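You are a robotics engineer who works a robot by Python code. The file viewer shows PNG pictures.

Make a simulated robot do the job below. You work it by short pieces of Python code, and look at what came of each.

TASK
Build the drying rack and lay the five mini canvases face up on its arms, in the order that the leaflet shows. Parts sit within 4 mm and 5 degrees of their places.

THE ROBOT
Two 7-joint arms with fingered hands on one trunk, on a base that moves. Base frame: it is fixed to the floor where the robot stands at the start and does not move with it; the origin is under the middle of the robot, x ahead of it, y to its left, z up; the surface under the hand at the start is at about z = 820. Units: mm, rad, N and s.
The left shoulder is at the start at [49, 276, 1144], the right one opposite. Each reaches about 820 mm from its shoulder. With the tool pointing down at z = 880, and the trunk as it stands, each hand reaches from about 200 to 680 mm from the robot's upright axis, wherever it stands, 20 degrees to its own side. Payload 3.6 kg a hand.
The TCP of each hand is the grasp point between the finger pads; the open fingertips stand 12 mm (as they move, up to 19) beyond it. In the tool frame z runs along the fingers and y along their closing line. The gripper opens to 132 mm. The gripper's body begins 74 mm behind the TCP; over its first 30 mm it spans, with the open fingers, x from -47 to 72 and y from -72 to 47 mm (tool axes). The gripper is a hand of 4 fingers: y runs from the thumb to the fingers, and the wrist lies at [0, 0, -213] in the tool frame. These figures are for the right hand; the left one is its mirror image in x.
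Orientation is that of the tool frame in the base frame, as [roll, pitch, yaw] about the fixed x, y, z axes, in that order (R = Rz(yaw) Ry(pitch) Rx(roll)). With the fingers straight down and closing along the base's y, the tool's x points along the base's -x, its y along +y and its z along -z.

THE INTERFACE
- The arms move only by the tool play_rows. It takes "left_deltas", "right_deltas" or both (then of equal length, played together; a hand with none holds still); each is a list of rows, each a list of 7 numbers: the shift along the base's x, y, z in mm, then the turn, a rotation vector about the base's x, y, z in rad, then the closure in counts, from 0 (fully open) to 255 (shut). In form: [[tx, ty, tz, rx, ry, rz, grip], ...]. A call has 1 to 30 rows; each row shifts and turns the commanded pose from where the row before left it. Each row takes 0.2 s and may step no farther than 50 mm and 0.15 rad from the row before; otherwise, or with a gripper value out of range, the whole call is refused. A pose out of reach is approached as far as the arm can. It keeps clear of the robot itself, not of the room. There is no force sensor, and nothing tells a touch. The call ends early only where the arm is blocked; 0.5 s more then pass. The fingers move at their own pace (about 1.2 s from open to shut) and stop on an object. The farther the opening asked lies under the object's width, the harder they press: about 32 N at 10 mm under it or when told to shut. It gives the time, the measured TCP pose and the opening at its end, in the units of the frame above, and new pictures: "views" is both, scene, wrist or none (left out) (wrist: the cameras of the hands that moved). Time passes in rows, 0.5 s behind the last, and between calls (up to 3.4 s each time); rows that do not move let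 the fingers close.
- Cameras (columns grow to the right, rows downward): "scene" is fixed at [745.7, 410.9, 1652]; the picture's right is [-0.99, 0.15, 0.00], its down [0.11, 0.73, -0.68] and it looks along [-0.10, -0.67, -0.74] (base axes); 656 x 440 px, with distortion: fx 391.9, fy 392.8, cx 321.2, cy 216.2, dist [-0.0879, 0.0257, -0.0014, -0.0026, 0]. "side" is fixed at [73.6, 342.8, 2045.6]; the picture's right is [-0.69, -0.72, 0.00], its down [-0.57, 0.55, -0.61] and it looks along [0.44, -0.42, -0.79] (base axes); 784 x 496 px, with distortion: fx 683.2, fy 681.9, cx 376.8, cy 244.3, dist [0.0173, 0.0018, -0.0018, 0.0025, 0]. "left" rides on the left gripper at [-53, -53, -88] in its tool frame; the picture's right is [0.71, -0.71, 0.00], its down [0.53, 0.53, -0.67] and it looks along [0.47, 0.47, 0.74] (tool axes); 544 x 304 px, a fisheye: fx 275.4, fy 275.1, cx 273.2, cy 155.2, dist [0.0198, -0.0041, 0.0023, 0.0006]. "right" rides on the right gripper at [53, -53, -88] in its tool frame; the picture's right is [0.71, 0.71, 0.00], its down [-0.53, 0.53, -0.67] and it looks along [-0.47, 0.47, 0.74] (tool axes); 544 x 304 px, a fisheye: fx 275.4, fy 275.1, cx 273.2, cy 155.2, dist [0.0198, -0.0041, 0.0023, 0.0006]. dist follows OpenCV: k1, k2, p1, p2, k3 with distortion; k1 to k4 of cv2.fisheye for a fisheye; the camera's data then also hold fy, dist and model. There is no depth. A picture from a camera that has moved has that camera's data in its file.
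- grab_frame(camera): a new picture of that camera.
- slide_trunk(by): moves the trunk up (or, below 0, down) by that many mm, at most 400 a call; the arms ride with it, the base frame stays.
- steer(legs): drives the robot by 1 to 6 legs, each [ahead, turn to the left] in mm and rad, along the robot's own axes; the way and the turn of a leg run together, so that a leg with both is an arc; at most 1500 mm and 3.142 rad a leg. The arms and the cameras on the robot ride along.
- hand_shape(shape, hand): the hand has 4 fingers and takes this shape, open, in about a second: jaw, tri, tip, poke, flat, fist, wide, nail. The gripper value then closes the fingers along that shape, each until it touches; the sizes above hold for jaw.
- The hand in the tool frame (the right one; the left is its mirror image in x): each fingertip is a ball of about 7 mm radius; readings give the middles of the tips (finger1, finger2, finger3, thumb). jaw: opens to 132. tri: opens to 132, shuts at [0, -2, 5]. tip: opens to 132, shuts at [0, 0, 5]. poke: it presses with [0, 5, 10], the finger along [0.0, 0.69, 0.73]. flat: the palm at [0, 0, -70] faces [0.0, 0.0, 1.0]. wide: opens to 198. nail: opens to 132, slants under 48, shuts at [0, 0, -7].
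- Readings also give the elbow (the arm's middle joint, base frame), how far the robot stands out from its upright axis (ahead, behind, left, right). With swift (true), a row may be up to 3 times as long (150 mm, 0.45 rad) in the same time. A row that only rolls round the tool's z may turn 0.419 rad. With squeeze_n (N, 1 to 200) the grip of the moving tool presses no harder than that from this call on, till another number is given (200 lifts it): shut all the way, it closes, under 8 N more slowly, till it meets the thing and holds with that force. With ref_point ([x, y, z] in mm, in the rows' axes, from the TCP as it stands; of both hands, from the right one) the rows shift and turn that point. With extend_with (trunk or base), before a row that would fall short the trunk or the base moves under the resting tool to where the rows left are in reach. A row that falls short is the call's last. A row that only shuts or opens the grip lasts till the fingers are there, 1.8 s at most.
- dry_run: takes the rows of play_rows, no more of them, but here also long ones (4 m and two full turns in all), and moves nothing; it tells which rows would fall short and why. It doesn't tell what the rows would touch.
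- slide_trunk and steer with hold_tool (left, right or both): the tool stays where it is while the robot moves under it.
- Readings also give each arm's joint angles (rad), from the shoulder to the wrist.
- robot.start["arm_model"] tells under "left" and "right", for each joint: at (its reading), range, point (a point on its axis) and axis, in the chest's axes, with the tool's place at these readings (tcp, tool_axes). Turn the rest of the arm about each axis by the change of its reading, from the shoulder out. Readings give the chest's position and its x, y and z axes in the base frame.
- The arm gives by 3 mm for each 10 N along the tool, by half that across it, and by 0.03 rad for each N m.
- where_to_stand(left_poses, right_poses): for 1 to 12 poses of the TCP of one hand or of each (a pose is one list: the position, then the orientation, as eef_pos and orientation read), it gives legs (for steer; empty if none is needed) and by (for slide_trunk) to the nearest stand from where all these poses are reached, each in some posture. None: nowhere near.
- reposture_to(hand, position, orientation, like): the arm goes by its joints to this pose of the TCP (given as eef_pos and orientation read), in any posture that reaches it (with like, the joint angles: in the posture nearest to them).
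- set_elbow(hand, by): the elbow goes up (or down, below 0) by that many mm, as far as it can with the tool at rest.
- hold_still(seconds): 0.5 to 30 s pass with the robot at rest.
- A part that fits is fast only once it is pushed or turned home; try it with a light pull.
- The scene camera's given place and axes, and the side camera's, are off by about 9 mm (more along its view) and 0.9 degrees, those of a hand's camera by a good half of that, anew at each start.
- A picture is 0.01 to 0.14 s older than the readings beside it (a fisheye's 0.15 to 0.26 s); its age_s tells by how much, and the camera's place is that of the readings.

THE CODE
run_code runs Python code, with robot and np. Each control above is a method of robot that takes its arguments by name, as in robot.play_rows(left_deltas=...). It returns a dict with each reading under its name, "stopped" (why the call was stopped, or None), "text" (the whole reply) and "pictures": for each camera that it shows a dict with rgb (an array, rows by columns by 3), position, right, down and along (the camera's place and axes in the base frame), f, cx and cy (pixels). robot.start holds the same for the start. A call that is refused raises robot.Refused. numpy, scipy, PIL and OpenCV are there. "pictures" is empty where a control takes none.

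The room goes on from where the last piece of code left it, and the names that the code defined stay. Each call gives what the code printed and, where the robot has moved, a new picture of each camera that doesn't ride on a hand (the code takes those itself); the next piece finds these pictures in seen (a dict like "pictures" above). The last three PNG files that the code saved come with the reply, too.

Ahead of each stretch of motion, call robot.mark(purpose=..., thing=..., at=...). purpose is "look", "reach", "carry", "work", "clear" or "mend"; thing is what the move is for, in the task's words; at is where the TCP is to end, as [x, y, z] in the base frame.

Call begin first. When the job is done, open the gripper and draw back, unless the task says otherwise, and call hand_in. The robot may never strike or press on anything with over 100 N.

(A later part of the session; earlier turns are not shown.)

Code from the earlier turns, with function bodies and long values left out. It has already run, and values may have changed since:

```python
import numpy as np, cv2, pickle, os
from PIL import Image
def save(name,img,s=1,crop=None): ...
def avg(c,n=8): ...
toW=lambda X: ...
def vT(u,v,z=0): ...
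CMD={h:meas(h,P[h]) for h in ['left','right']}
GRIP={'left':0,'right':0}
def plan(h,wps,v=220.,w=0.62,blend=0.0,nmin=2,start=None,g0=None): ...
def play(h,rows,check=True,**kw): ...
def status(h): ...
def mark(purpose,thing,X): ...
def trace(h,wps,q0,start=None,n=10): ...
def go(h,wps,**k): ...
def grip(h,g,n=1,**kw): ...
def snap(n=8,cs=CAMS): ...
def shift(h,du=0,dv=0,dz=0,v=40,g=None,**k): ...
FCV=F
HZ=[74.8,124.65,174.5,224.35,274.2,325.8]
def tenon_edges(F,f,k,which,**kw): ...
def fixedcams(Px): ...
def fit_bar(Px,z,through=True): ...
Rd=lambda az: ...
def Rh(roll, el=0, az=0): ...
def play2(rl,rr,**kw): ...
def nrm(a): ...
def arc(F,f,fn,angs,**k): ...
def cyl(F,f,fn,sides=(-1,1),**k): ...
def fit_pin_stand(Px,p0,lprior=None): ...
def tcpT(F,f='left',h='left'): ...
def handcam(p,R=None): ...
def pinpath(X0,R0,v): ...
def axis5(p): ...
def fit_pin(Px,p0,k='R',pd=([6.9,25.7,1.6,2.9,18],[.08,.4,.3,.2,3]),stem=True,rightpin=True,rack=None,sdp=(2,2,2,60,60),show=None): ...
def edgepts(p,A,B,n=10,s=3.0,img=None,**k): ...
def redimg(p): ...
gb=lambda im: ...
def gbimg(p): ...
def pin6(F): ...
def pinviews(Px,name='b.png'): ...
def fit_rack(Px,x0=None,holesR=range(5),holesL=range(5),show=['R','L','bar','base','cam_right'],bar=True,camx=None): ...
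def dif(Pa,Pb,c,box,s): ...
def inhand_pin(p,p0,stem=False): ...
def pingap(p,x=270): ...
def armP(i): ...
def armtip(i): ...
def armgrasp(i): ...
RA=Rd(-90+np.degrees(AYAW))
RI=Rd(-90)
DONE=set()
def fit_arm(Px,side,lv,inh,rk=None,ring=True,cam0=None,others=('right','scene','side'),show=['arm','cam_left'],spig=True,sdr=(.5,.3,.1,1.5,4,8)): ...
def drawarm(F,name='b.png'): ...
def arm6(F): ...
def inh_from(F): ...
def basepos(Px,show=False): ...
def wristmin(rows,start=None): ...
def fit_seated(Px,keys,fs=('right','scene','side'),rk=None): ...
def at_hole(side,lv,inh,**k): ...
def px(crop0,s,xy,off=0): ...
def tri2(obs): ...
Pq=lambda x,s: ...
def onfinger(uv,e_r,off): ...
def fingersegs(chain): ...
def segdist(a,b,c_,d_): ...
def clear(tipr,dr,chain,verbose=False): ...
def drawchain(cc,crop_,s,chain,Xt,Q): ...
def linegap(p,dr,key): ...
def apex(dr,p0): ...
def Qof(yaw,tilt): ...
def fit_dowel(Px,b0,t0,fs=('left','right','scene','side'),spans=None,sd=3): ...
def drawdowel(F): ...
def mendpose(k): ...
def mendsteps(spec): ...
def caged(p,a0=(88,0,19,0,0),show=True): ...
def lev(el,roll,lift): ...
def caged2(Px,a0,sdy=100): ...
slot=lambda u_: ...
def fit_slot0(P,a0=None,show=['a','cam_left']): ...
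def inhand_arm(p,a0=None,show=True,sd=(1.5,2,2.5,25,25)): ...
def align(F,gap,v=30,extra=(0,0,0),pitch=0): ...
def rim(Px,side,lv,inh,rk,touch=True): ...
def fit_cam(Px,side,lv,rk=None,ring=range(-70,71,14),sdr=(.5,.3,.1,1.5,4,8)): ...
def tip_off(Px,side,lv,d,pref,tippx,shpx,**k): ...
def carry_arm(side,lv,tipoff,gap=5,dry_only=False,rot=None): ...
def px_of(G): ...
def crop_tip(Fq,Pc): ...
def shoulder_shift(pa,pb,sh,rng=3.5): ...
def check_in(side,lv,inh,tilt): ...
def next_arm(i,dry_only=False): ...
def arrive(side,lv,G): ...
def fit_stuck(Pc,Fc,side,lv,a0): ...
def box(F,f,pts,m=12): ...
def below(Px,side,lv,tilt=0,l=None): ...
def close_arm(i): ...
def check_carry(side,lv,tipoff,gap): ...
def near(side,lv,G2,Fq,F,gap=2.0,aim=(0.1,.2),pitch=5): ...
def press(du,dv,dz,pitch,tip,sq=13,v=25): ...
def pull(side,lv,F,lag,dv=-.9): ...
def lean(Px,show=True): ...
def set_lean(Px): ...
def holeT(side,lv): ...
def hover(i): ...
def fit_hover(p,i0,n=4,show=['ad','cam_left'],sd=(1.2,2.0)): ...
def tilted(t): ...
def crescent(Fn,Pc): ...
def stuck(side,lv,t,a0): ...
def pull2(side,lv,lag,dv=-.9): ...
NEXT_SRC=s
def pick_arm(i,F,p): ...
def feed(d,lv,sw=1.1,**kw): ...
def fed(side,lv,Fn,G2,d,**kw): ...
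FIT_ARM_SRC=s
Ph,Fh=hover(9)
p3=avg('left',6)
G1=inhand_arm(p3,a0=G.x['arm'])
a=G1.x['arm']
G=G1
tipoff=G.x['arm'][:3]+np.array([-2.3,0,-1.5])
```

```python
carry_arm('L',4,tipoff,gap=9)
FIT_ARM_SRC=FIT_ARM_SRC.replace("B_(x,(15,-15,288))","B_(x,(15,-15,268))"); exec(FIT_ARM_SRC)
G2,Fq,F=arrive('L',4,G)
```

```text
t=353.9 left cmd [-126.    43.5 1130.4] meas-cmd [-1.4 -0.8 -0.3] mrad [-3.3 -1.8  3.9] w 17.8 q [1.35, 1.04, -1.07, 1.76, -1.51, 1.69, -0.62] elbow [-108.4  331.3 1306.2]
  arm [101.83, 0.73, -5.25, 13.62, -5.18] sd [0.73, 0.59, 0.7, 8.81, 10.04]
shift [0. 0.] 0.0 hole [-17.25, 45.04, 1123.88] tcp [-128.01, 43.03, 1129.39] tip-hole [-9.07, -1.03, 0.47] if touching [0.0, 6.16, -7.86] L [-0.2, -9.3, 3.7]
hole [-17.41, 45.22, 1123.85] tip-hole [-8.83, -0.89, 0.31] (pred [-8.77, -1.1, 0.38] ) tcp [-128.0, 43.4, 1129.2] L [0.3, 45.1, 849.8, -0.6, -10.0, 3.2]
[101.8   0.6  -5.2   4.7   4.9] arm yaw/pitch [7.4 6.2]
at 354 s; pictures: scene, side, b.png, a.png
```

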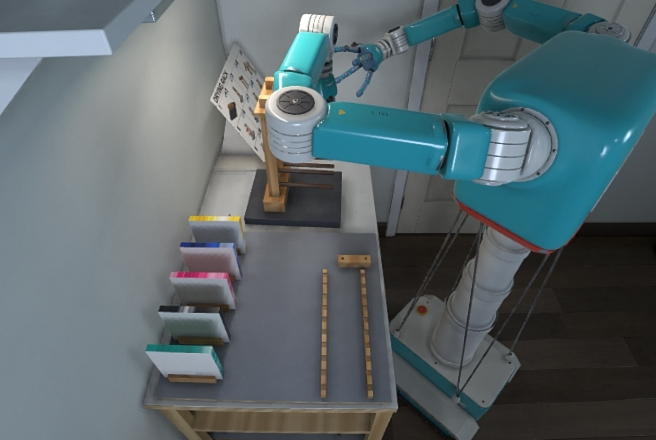

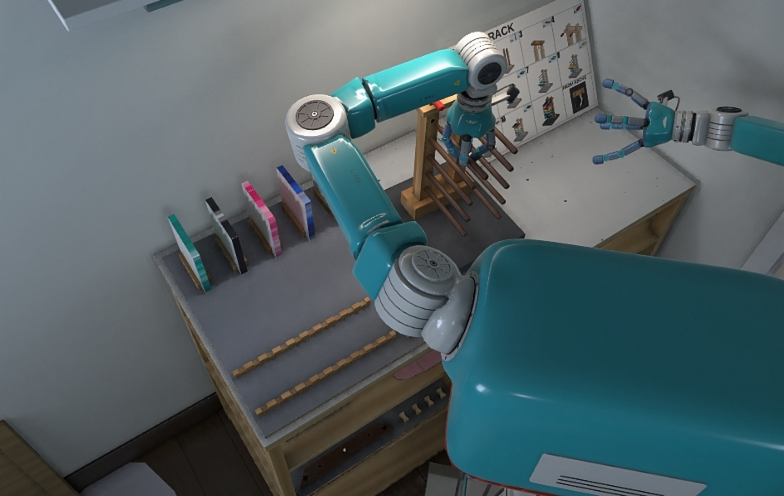

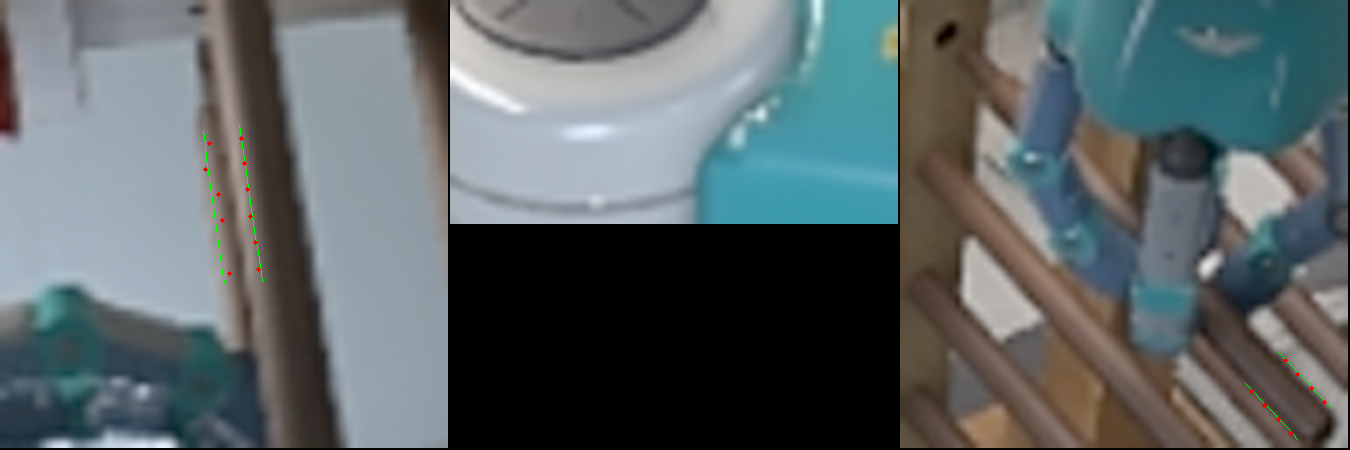

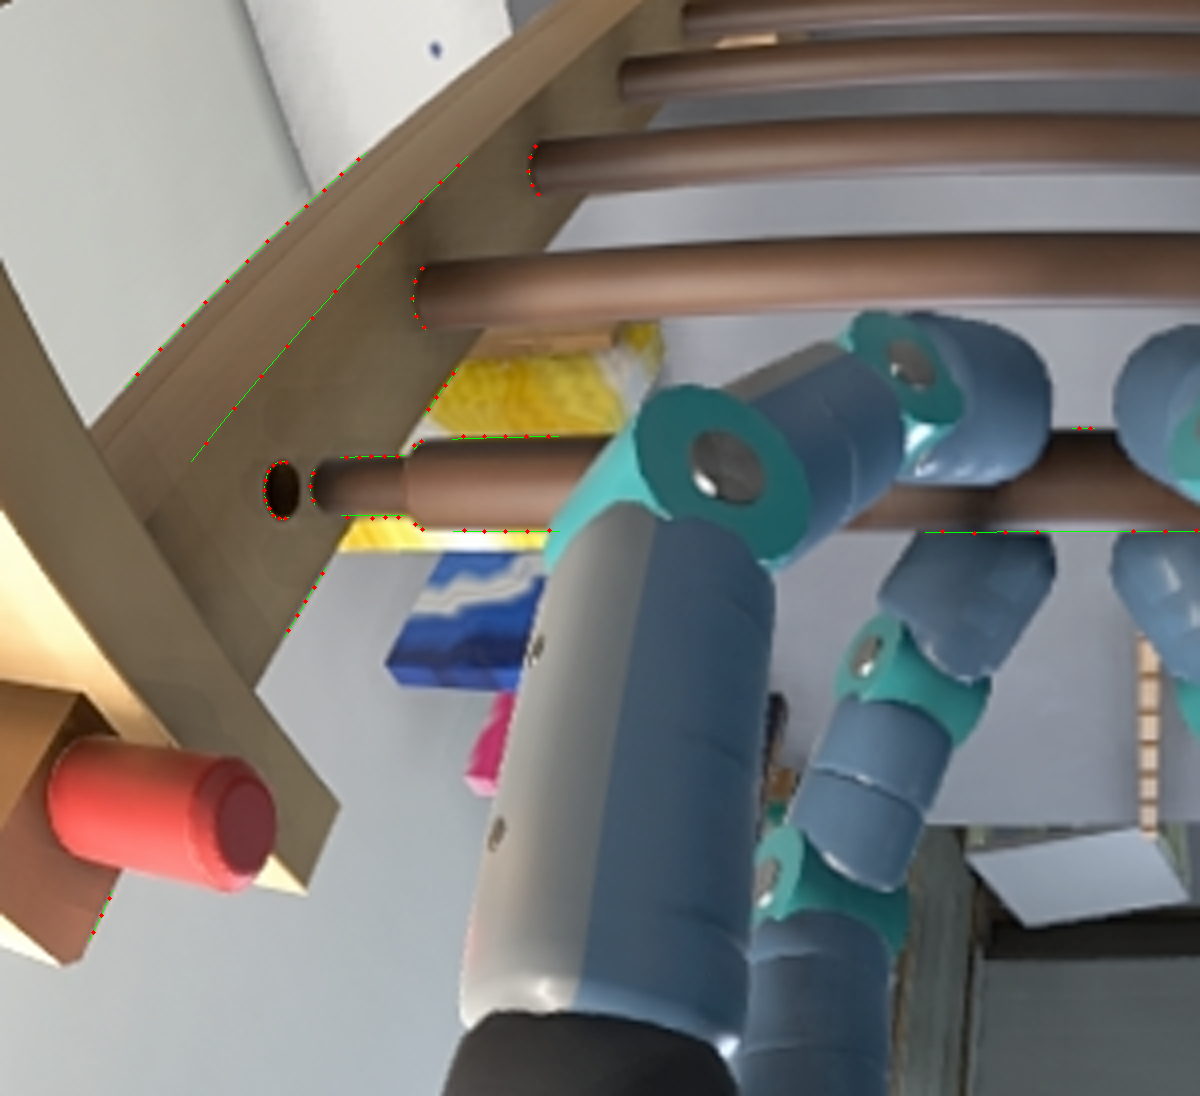

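```python
Fn=near('L',4,G2,Fq,F,gap=2.5,aim=(-.3,.5),pitch=0)
```

```text
t=355.2 left cmd [-119.6   44.6 1130.9] meas-cmd [-1.5 -0.1  0.1] mrad [-1.2 -6.5  5. ] w 17.8 q [1.35, 1.04, -1.07, 1.74, -1.51, 1.69, -0.64] elbow [-109.4  331.7 1307.5]
shift [-0.3  0.3] 0.123 hole [-17.37, 45.04, 1123.87] tcp [-122.62, 44.27, 1129.66] tip-hole [-3.44, 0.01, 1.06] if touching [0.0, 2.72, -2.07] L [0.0, -9.7, 1.4]
crescent px [6.2, 5.8, 4.3, 4.2, 5.1] D 101.81
at 355 s; pictures: scene, side, c.png
```

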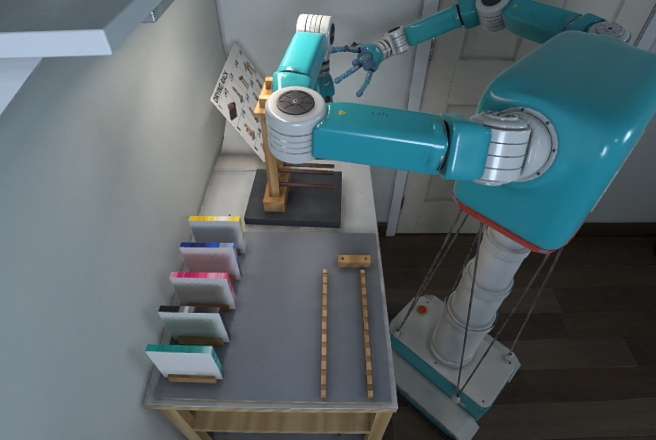

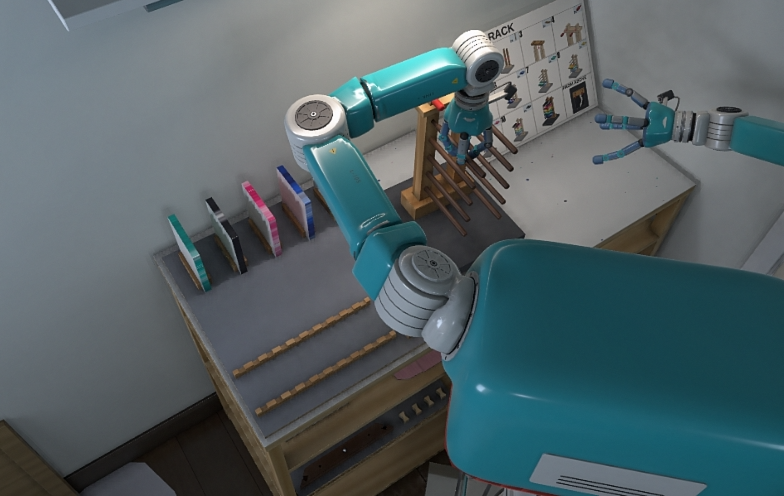

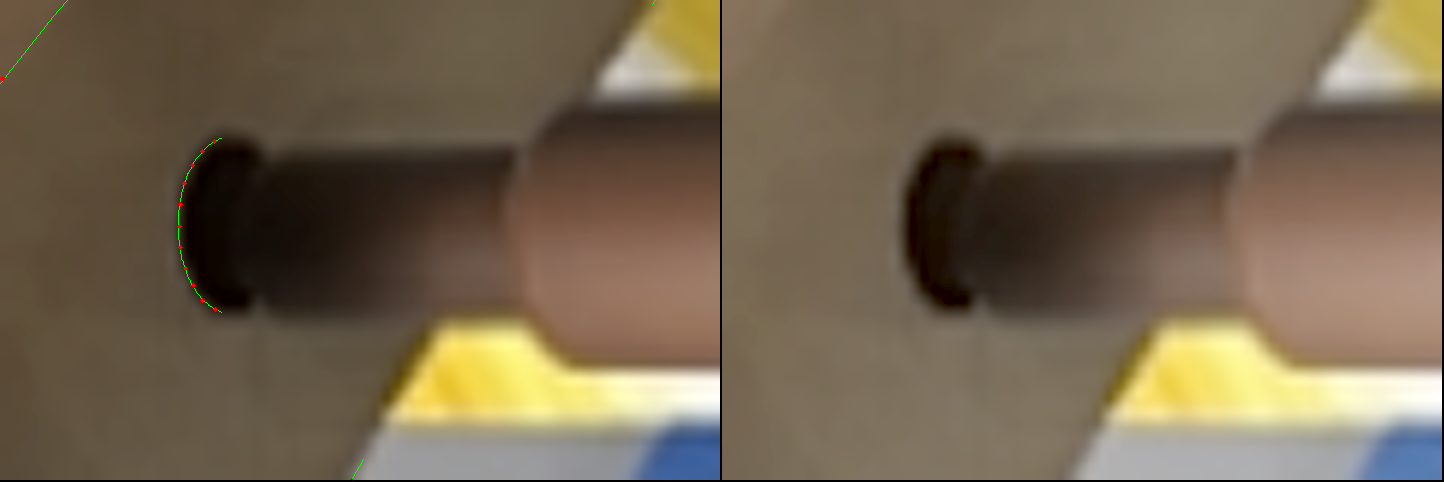

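```python
Fq=fed('L',4,Fn,G2,[-3.2,-.1,1.0])
S=stuck('L',4,Fq.x['L'][4],[max(Fq.d[0],1),5,0])
```

```text
t=357.7 left cmd [-109.4   44.7 1130.1] meas-cmd [-2.9 -0.6 -1.7] mrad [-1.9 -5.1 -0.3] w 18.4 q [1.35, 1.04, -1.07, 1.71, -1.51, 1.69, -0.68] elbow [-109.4  331.7 1307.5]
lean {'R': None, 'L': None}
shift [-0.9  1.5] 0.343 hole [-13.7, 44.99, 1124.06] tcp [-112.18, 44.22, 1128.52] tip-hole [3.13, -0.37, 0.6] if touching [-0.0, -2.82, 3.42] L [-0.2, 3.1, 3.3]
  s [3.99, 4.2, 10.81] sd [0.38, 3.3, 3.61]
post [0.3, 45.0, 849.8, -0.7, 4.0, 3.1] hole [-13.6, 45.1, 1124.1] tcp [-112.0, 44.3, 1128.3] arm at grip [-111.1, 44.6, 1123.0] base [0.2, 0.5, 1.1]
at 358 s; pictures: scene, side, c.png, a.png
```

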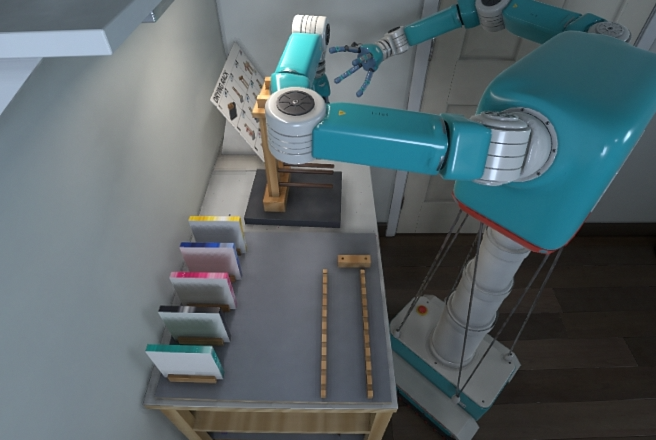

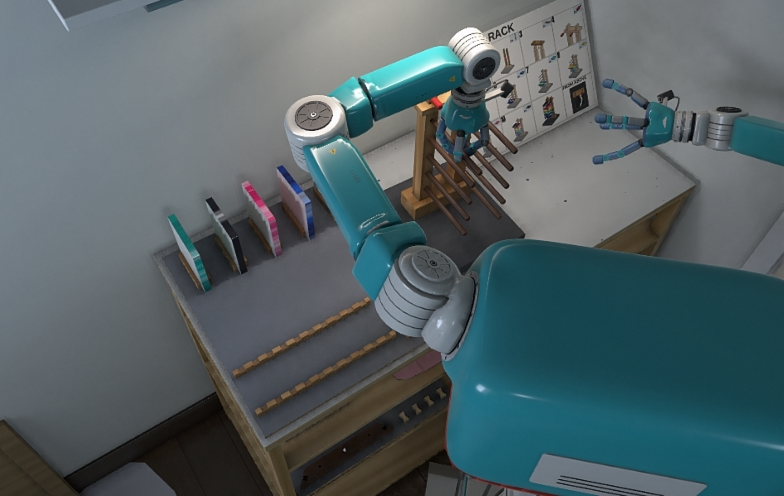

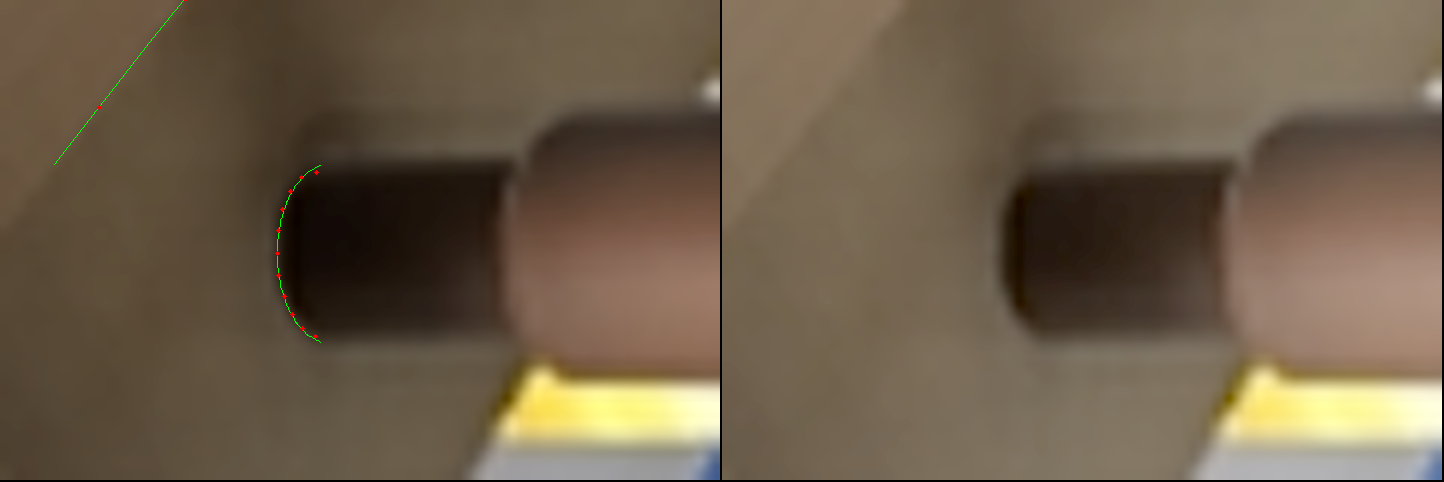

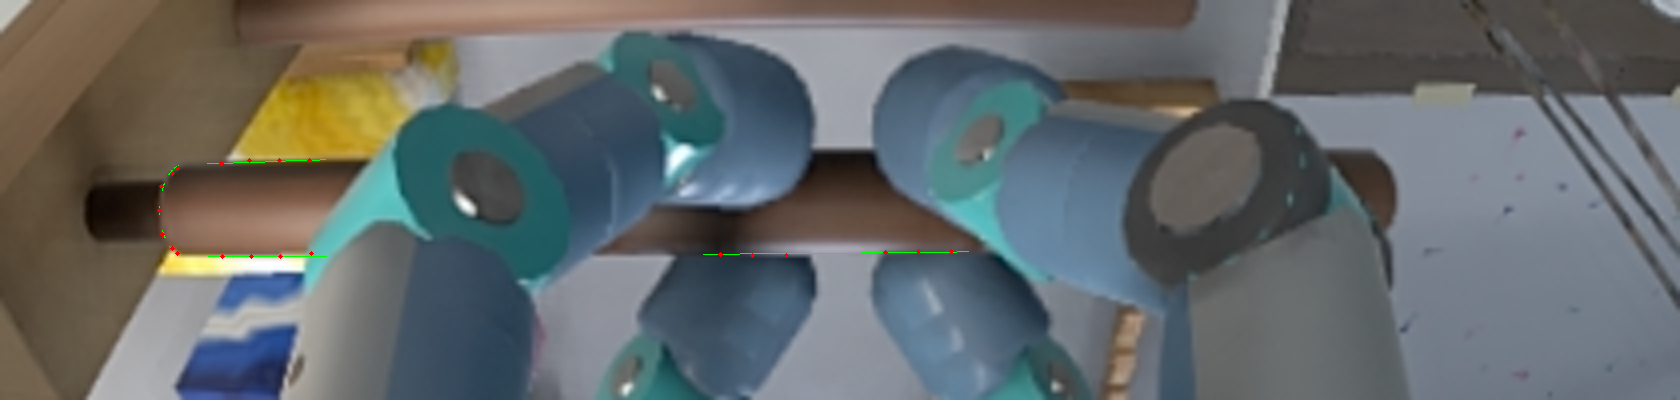

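```python
press(23.4,.6,1.2,26,S.Pq(0),sq=9)
S=stuck('L',4,20,[18,0,-20])
```

```text
t=359.6 left cmd [ -85.8   45.3 1133.9] meas-cmd [-7.7 -1.3 -1. ] mrad [-0.   6.1 -1.3] w 18.3 q [1.35, 1.04, -1.06, 1.61, -1.49, 1.7, -0.77] elbow [-110.7  331.9 1308.8]
  s [17.0, -1.24, 2.49] sd [0.38, 3.51, 4.0]
post [0.2, 45.0, 849.8, 0.6, 21.1, 3.0] hole [-9.0, 44.8, 1124.3] tcp [-94.0, 44.3, 1132.0] arm at grip [-95.0, 44.9, 1124.0] base [0.2, 0.9, -0.9]
at 360 s; pictures: scene, side, a.png
```

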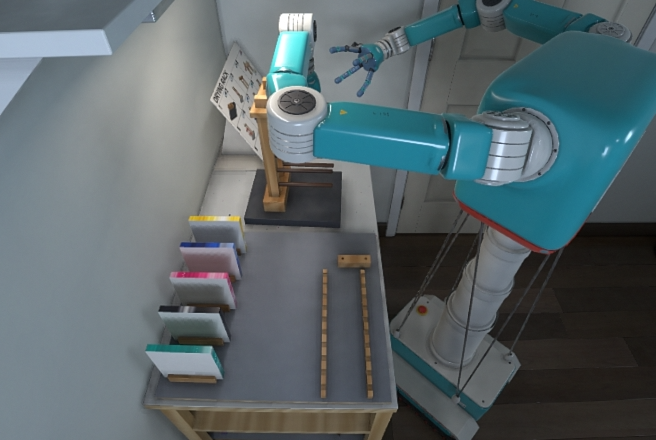

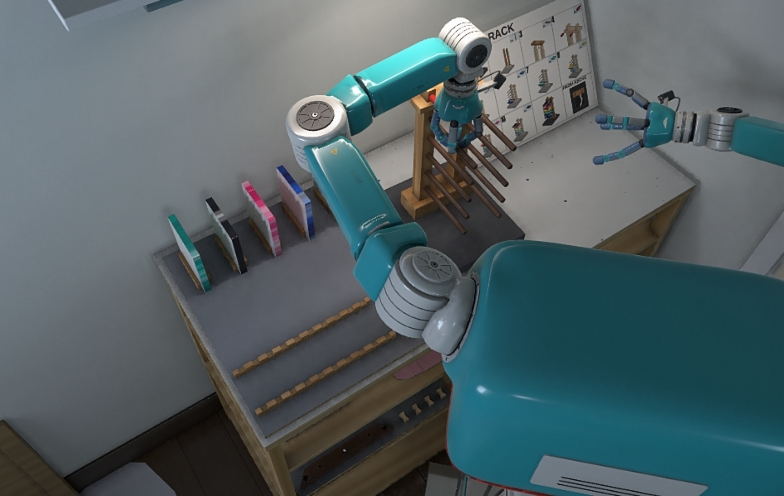

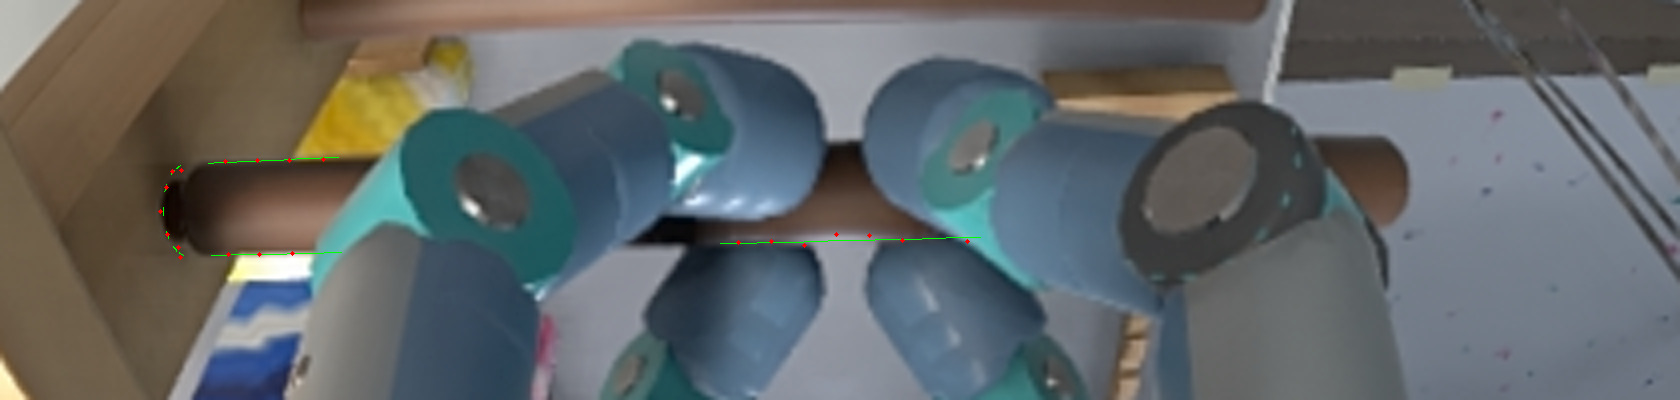

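```python
import inspect
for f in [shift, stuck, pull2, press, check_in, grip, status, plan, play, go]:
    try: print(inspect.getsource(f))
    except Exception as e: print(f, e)
print(CMD, GRIP)
status()
```

```text
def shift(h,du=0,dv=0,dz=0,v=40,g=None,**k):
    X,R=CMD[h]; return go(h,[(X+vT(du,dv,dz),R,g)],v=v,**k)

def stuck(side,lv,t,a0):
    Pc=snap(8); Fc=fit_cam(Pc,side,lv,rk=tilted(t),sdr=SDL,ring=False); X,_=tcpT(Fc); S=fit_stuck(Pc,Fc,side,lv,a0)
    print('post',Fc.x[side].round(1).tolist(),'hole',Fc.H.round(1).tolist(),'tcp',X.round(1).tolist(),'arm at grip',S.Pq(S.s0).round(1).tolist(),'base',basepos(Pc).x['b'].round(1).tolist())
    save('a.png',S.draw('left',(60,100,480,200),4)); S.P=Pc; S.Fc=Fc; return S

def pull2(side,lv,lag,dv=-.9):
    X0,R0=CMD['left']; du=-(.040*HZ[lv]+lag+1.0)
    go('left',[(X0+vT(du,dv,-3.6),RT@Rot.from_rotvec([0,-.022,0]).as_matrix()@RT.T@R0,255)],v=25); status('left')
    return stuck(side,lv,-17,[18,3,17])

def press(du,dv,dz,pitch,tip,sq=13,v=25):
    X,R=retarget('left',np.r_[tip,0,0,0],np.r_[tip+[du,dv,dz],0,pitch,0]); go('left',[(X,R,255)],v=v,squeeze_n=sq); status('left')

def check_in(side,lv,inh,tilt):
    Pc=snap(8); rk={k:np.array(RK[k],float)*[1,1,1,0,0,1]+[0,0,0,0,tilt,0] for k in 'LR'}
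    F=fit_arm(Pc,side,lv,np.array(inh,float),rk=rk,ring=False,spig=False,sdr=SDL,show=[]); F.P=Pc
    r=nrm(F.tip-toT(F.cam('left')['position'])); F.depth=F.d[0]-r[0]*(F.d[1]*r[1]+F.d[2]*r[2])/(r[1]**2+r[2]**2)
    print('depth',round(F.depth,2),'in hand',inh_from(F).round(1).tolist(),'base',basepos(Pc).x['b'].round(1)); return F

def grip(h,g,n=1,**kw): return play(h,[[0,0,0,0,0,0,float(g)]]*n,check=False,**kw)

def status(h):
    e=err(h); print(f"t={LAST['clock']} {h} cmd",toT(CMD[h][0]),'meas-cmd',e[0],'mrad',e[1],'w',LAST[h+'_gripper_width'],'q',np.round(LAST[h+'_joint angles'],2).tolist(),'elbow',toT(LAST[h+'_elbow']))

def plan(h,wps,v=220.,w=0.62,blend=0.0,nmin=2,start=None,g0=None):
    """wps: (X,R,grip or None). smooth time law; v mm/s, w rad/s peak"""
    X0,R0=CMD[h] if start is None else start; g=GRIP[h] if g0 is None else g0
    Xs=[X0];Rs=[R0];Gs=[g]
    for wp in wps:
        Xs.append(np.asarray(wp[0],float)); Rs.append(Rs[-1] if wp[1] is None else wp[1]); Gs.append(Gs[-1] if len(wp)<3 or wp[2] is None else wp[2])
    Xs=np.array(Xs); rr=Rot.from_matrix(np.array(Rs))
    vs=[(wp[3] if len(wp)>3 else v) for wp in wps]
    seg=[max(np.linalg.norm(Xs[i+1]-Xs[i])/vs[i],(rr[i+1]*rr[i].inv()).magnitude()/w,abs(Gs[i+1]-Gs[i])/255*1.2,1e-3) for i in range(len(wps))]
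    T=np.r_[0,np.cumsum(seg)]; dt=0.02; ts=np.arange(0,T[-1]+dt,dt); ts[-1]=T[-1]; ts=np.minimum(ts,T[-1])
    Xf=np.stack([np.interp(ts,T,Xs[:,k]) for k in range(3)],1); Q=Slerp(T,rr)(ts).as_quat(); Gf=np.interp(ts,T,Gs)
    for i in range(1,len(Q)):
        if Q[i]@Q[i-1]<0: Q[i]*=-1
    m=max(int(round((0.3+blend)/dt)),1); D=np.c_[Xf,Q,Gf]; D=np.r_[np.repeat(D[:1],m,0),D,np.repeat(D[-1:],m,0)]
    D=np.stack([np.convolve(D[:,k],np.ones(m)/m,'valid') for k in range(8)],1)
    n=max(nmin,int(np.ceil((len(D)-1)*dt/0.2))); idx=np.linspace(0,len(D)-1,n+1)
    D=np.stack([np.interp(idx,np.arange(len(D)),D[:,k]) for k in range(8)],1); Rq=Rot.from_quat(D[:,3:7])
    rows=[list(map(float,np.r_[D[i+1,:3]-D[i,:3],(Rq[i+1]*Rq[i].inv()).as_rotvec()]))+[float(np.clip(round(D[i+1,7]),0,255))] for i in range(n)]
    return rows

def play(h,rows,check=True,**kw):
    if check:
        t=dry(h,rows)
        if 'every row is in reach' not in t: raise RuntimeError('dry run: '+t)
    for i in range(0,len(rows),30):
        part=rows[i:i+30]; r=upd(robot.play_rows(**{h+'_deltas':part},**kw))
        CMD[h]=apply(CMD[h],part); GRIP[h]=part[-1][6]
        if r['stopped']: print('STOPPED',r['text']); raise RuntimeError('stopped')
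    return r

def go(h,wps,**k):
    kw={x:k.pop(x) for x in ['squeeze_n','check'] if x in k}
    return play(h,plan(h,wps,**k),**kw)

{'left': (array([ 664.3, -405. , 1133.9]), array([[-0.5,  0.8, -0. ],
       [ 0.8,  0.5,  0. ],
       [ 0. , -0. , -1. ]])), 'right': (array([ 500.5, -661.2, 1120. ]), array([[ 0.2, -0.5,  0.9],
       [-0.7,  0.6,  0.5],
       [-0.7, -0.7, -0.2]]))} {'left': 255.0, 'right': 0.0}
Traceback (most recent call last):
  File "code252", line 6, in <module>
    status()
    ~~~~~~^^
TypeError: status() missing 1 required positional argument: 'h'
at 360 s; pictures: none, as the robot has not moved
```

```python
status('left')
S=stuck('L',4,20,[13.5,0,0])
```

```text
t=359.6 left cmd [ -85.8   45.3 1133.9] meas-cmd [-7.7 -1.3 -1. ] mrad [-0.   6.1 -1.3] w 18.3 q [1.35, 1.04, -1.06, 1.61, -1.49, 1.7, -0.77] elbow [-110.7  331.9 1308.8]
  s [14.12, -0.47, 7.38] sd [0.37, 3.31, 3.76]
post [0.2, 45.0, 849.8, 0.7, 20.9, 3.0] hole [-9.0, 44.7, 1124.3] tcp [-94.1, 44.2, 1132.0] arm at grip [-93.5, 44.8, 1123.6] base [0.2, 0.8, -0.7]
at 360 s; pictures: a.png
```

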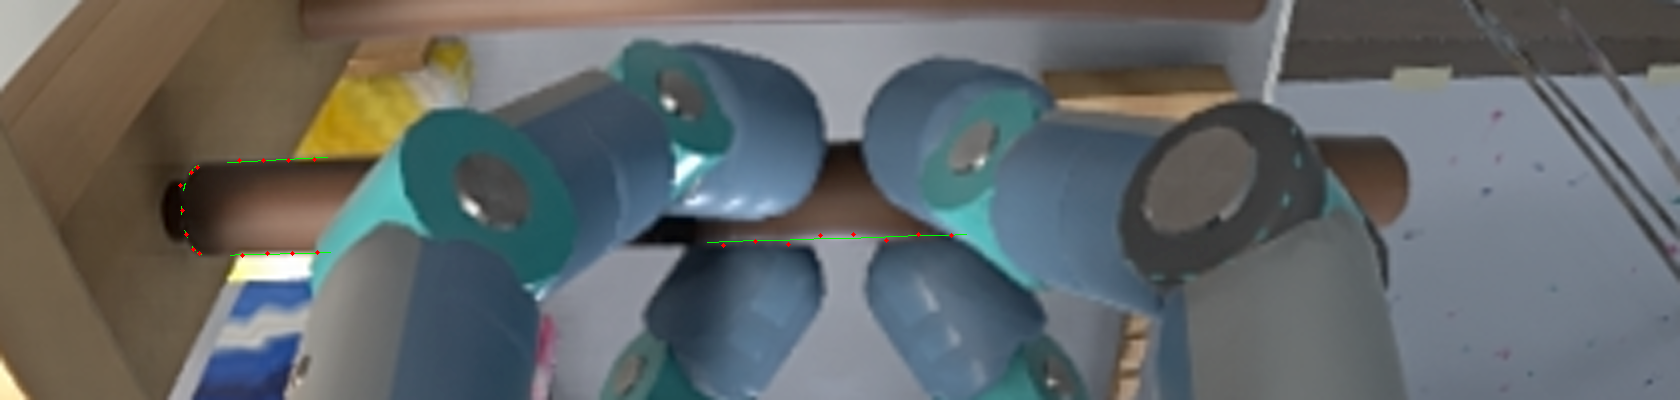

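```python
mark('work','tenth arm: push home into the left post',CMD['left'][0]+vT(2.5,.5,3))
shift('left',2.5,0.5,3.0,v=8); status('left')
S=stuck('L',4,20,[16,0,-10])
```

```text
t=361.1 left cmd [ -83.3   45.8 1136.9] meas-cmd [-5.5 -0.3 -1.8] mrad [ 1.5  4.8 -2.5] w 18.4 q [1.35, 1.04, -1.06, 1.6, -1.49, 1.71, -0.78] elbow [-110.3  331.2 1309. ]
  s [18.15, -7.42, -19.75] sd [0.37, 3.36, 3.84]
post [0.4, 45.1, 849.8, -1.6, 20.3, 3.3] hole [-9.0, 45.5, 1124.3] tcp [-90.2, 45.4, 1134.6] arm at grip [-88.1, 46.2, 1126.0] base [0.2, 0.9, -1.4]
at 361 s; pictures: scene, side, a.png
```

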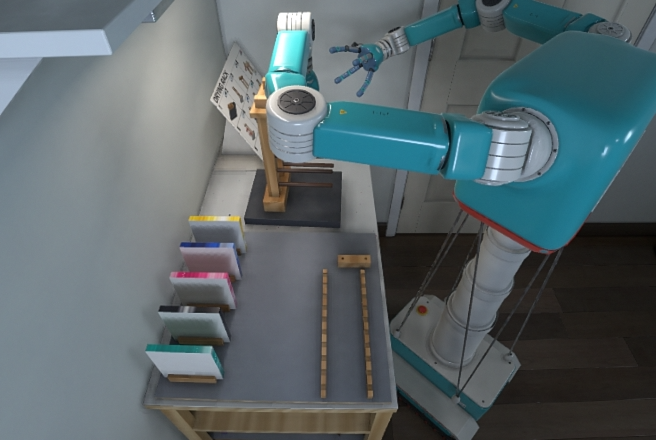

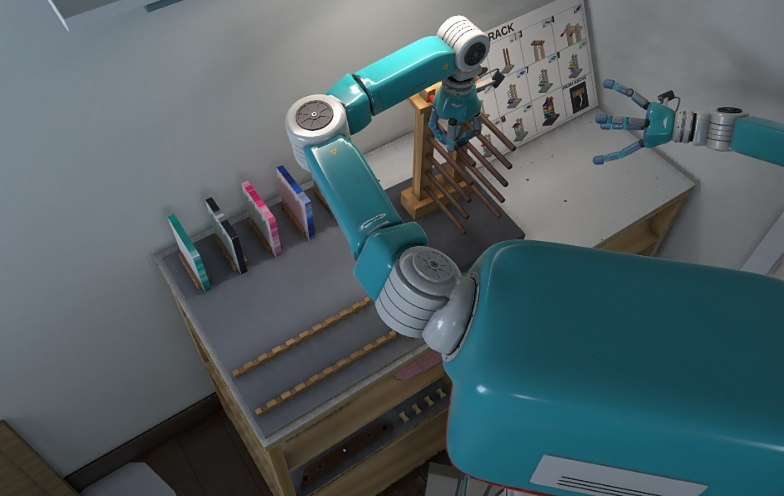

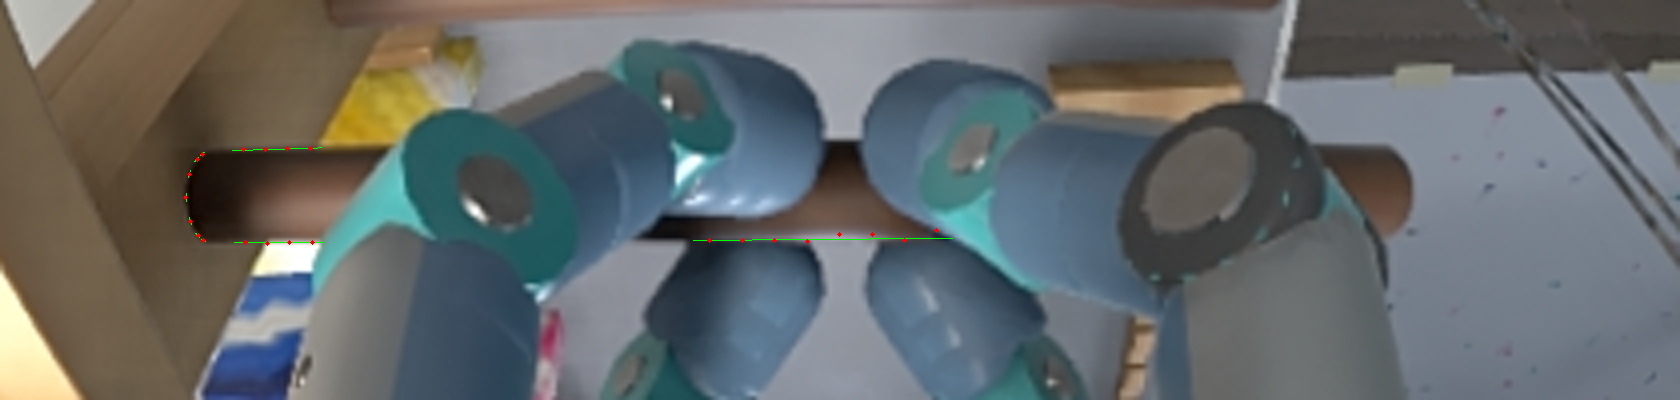

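```python
print(HZ)
mark('work','tenth arm: light pull to check the fit',CMD['left'][0]+vT(-17.5,-.5,-3.6))
S=pull2('L',4,5.5,dv=-.5)
```

```text
[74.8, 124.65, 174.5, 224.35, 274.2, 325.8]
t=362.8 left cmd [-100.7   45.3 1133.3] meas-cmd [ 0.8  0.8 -1.6] mrad [ 3.9 -5.3  1.3] w 18.4 q [1.35, 1.05, -1.07, 1.67, -1.51, 1.7, -0.71] elbow [-110.9  334.9 1309.9]
  s [18.24, -4.54, 12.4] sd [0.37, 3.73, 4.16]
post [0.7, 45.2, 849.8, -4.4, -17.1, -0.2] hole [-19.0, 46.4, 1123.7] tcp [-101.1, 45.7, 1131.3] arm at grip [-100.8, 46.8, 1122.8] base [0.2, 0.4, 0.5]
at 363 s; pictures: scene, side, a.png
```

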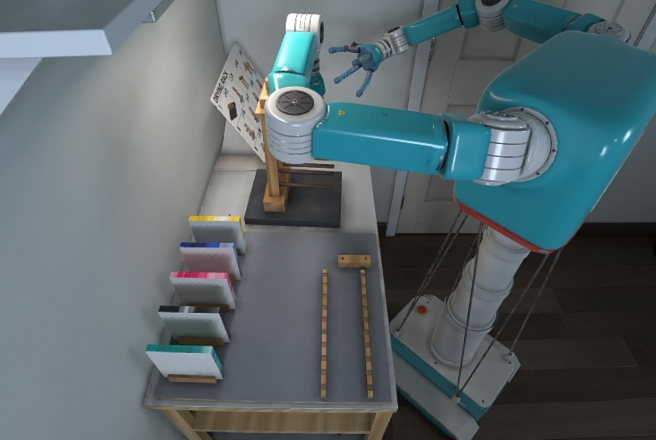

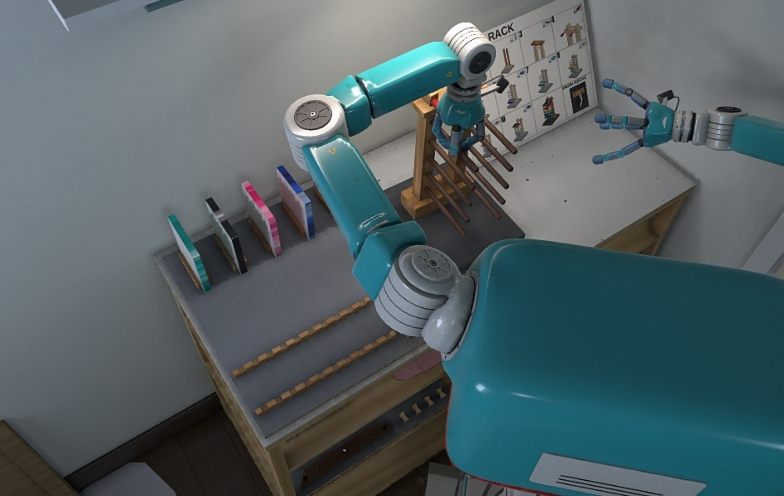

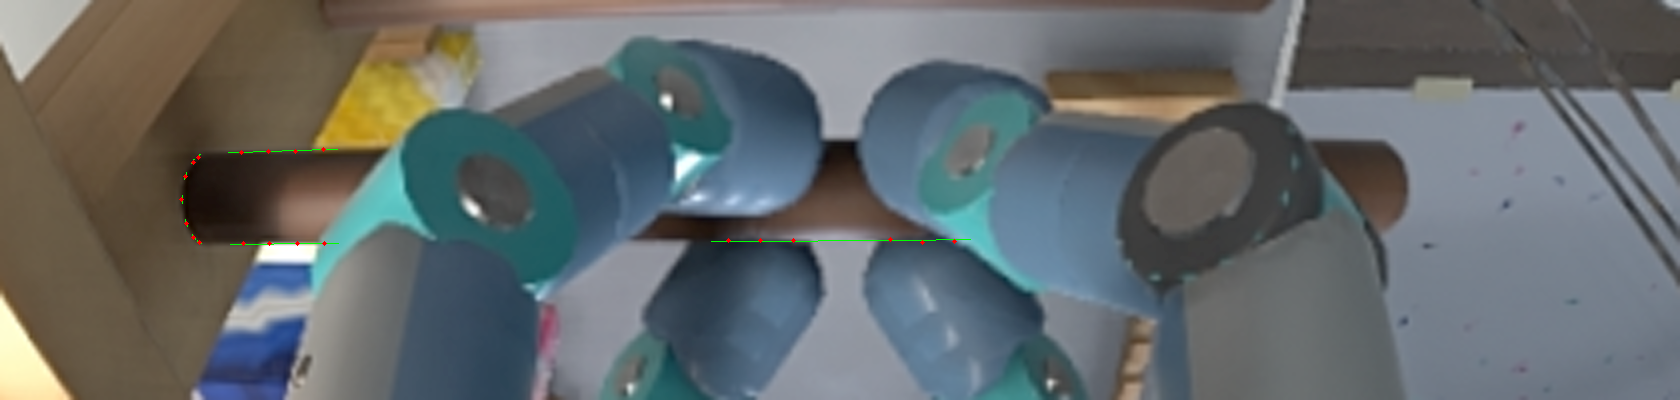

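```python
DONE.add(('L',4))
print(NEXT_SRC)
print(RA,RI); print(FCV.x)
```

```text
    up=x0+[-9,0,31]
    wp=[(toW(up),R0,g1,110),(toW([up[0]-28,max(up[1]+70,85),up[2]+(2 if up[1]>0 else -6)]),R0,g1)]
    if up[2]>975: wp.append((toW([-165,up[1]+(gp[1]-up[1])*.7,900+.4*(up[2]-900)]),slerp(R0,RA,.6),g1))
    wp+=[(toW(gp+[10,-22,52]),RA,g1),(toW(gp+[.6,-.5,29]),RA,g1,90)]
    rows=plan('left',wp,v=242,blend=.1,g0=g1)
    for k,r in enumerate(rows): r[6]=float(g1 if k<5 else gA_)
    assert max(np.linalg.norm(r[:3]) for r in rows)<50
    if dry_only: print(len(rows),dry('left',rows),wristmin(rows)); showpath('left',rows,np.array([[0,0,0]]),1); return
    assert wristmin(rows)>255,wristmin(rows)
    t=dry('left',rows); assert 'every row' in t,t
    mark('clear','an arm',toW(up))
    if GRIP['left']!=g1: play('left',[[0,0,0,0,0,0,float(g1)]],check=False)
    mark('reach','the next arm',toW(gp)); play('left',rows,check=False); status('left')

[[-0.6  0.8  0. ]
 [ 0.8  0.6  0. ]
 [ 0.   0.  -1. ]] [[-0.5  0.8  0. ]
 [ 0.8  0.5  0. ]
 [ 0.   0.  -1. ]]
{'yellow': array([122.4, 213.8, 893.1,   5.2,   1.1,  41. ]), 'blue': array([118.8, 298.8, 892.8,  12.5,   1.1,  41.8]), 'pink': array([115.4, 383.5, 892.5,  16.1,   1. ,  46.1]), 'black': array([112.5, 467.7, 892. ,   7. ,  -1.1,  36.9]), 'green': array([109.7, 552.2, 892. ,   2. ,  -0.5,  40.5]), 'dim': array([63.3,  7.5, 63.1]), 'cam_scene': array([ 0.2, -0.1,  0.1,  0.3,  0.4,  0.1]), 'cam_side': array([ 0.2, -0.1,  0. ,  0.1,  0.4,  0. ]), 'cam_l10': array([-0.1,  0.4,  0.3, -0.1, -0. , -0.1]), 'cam_l1': array([ 0.1,  0.1,  0.1, -0. ,  0.2, -0.1]), 'cam_r2': array([ 0.2,  0.1,  0. , -0.1,  0.2,  0.1])}
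at 363 s; pictures: none, as the robot has not moved
```

```python
Pn=snap(8)
save('a.png',Pn['right']['rgb'],3)
save('b.png',Pn['left']['rgb'],3)
im=np.array(Image.open('leaf.png')); print(im.shape); Image.fromarray(im).save('c.png')
```

```text
(1080, 1080, 3)
at 363 s; pictures: a.png, b.png, c.png
```

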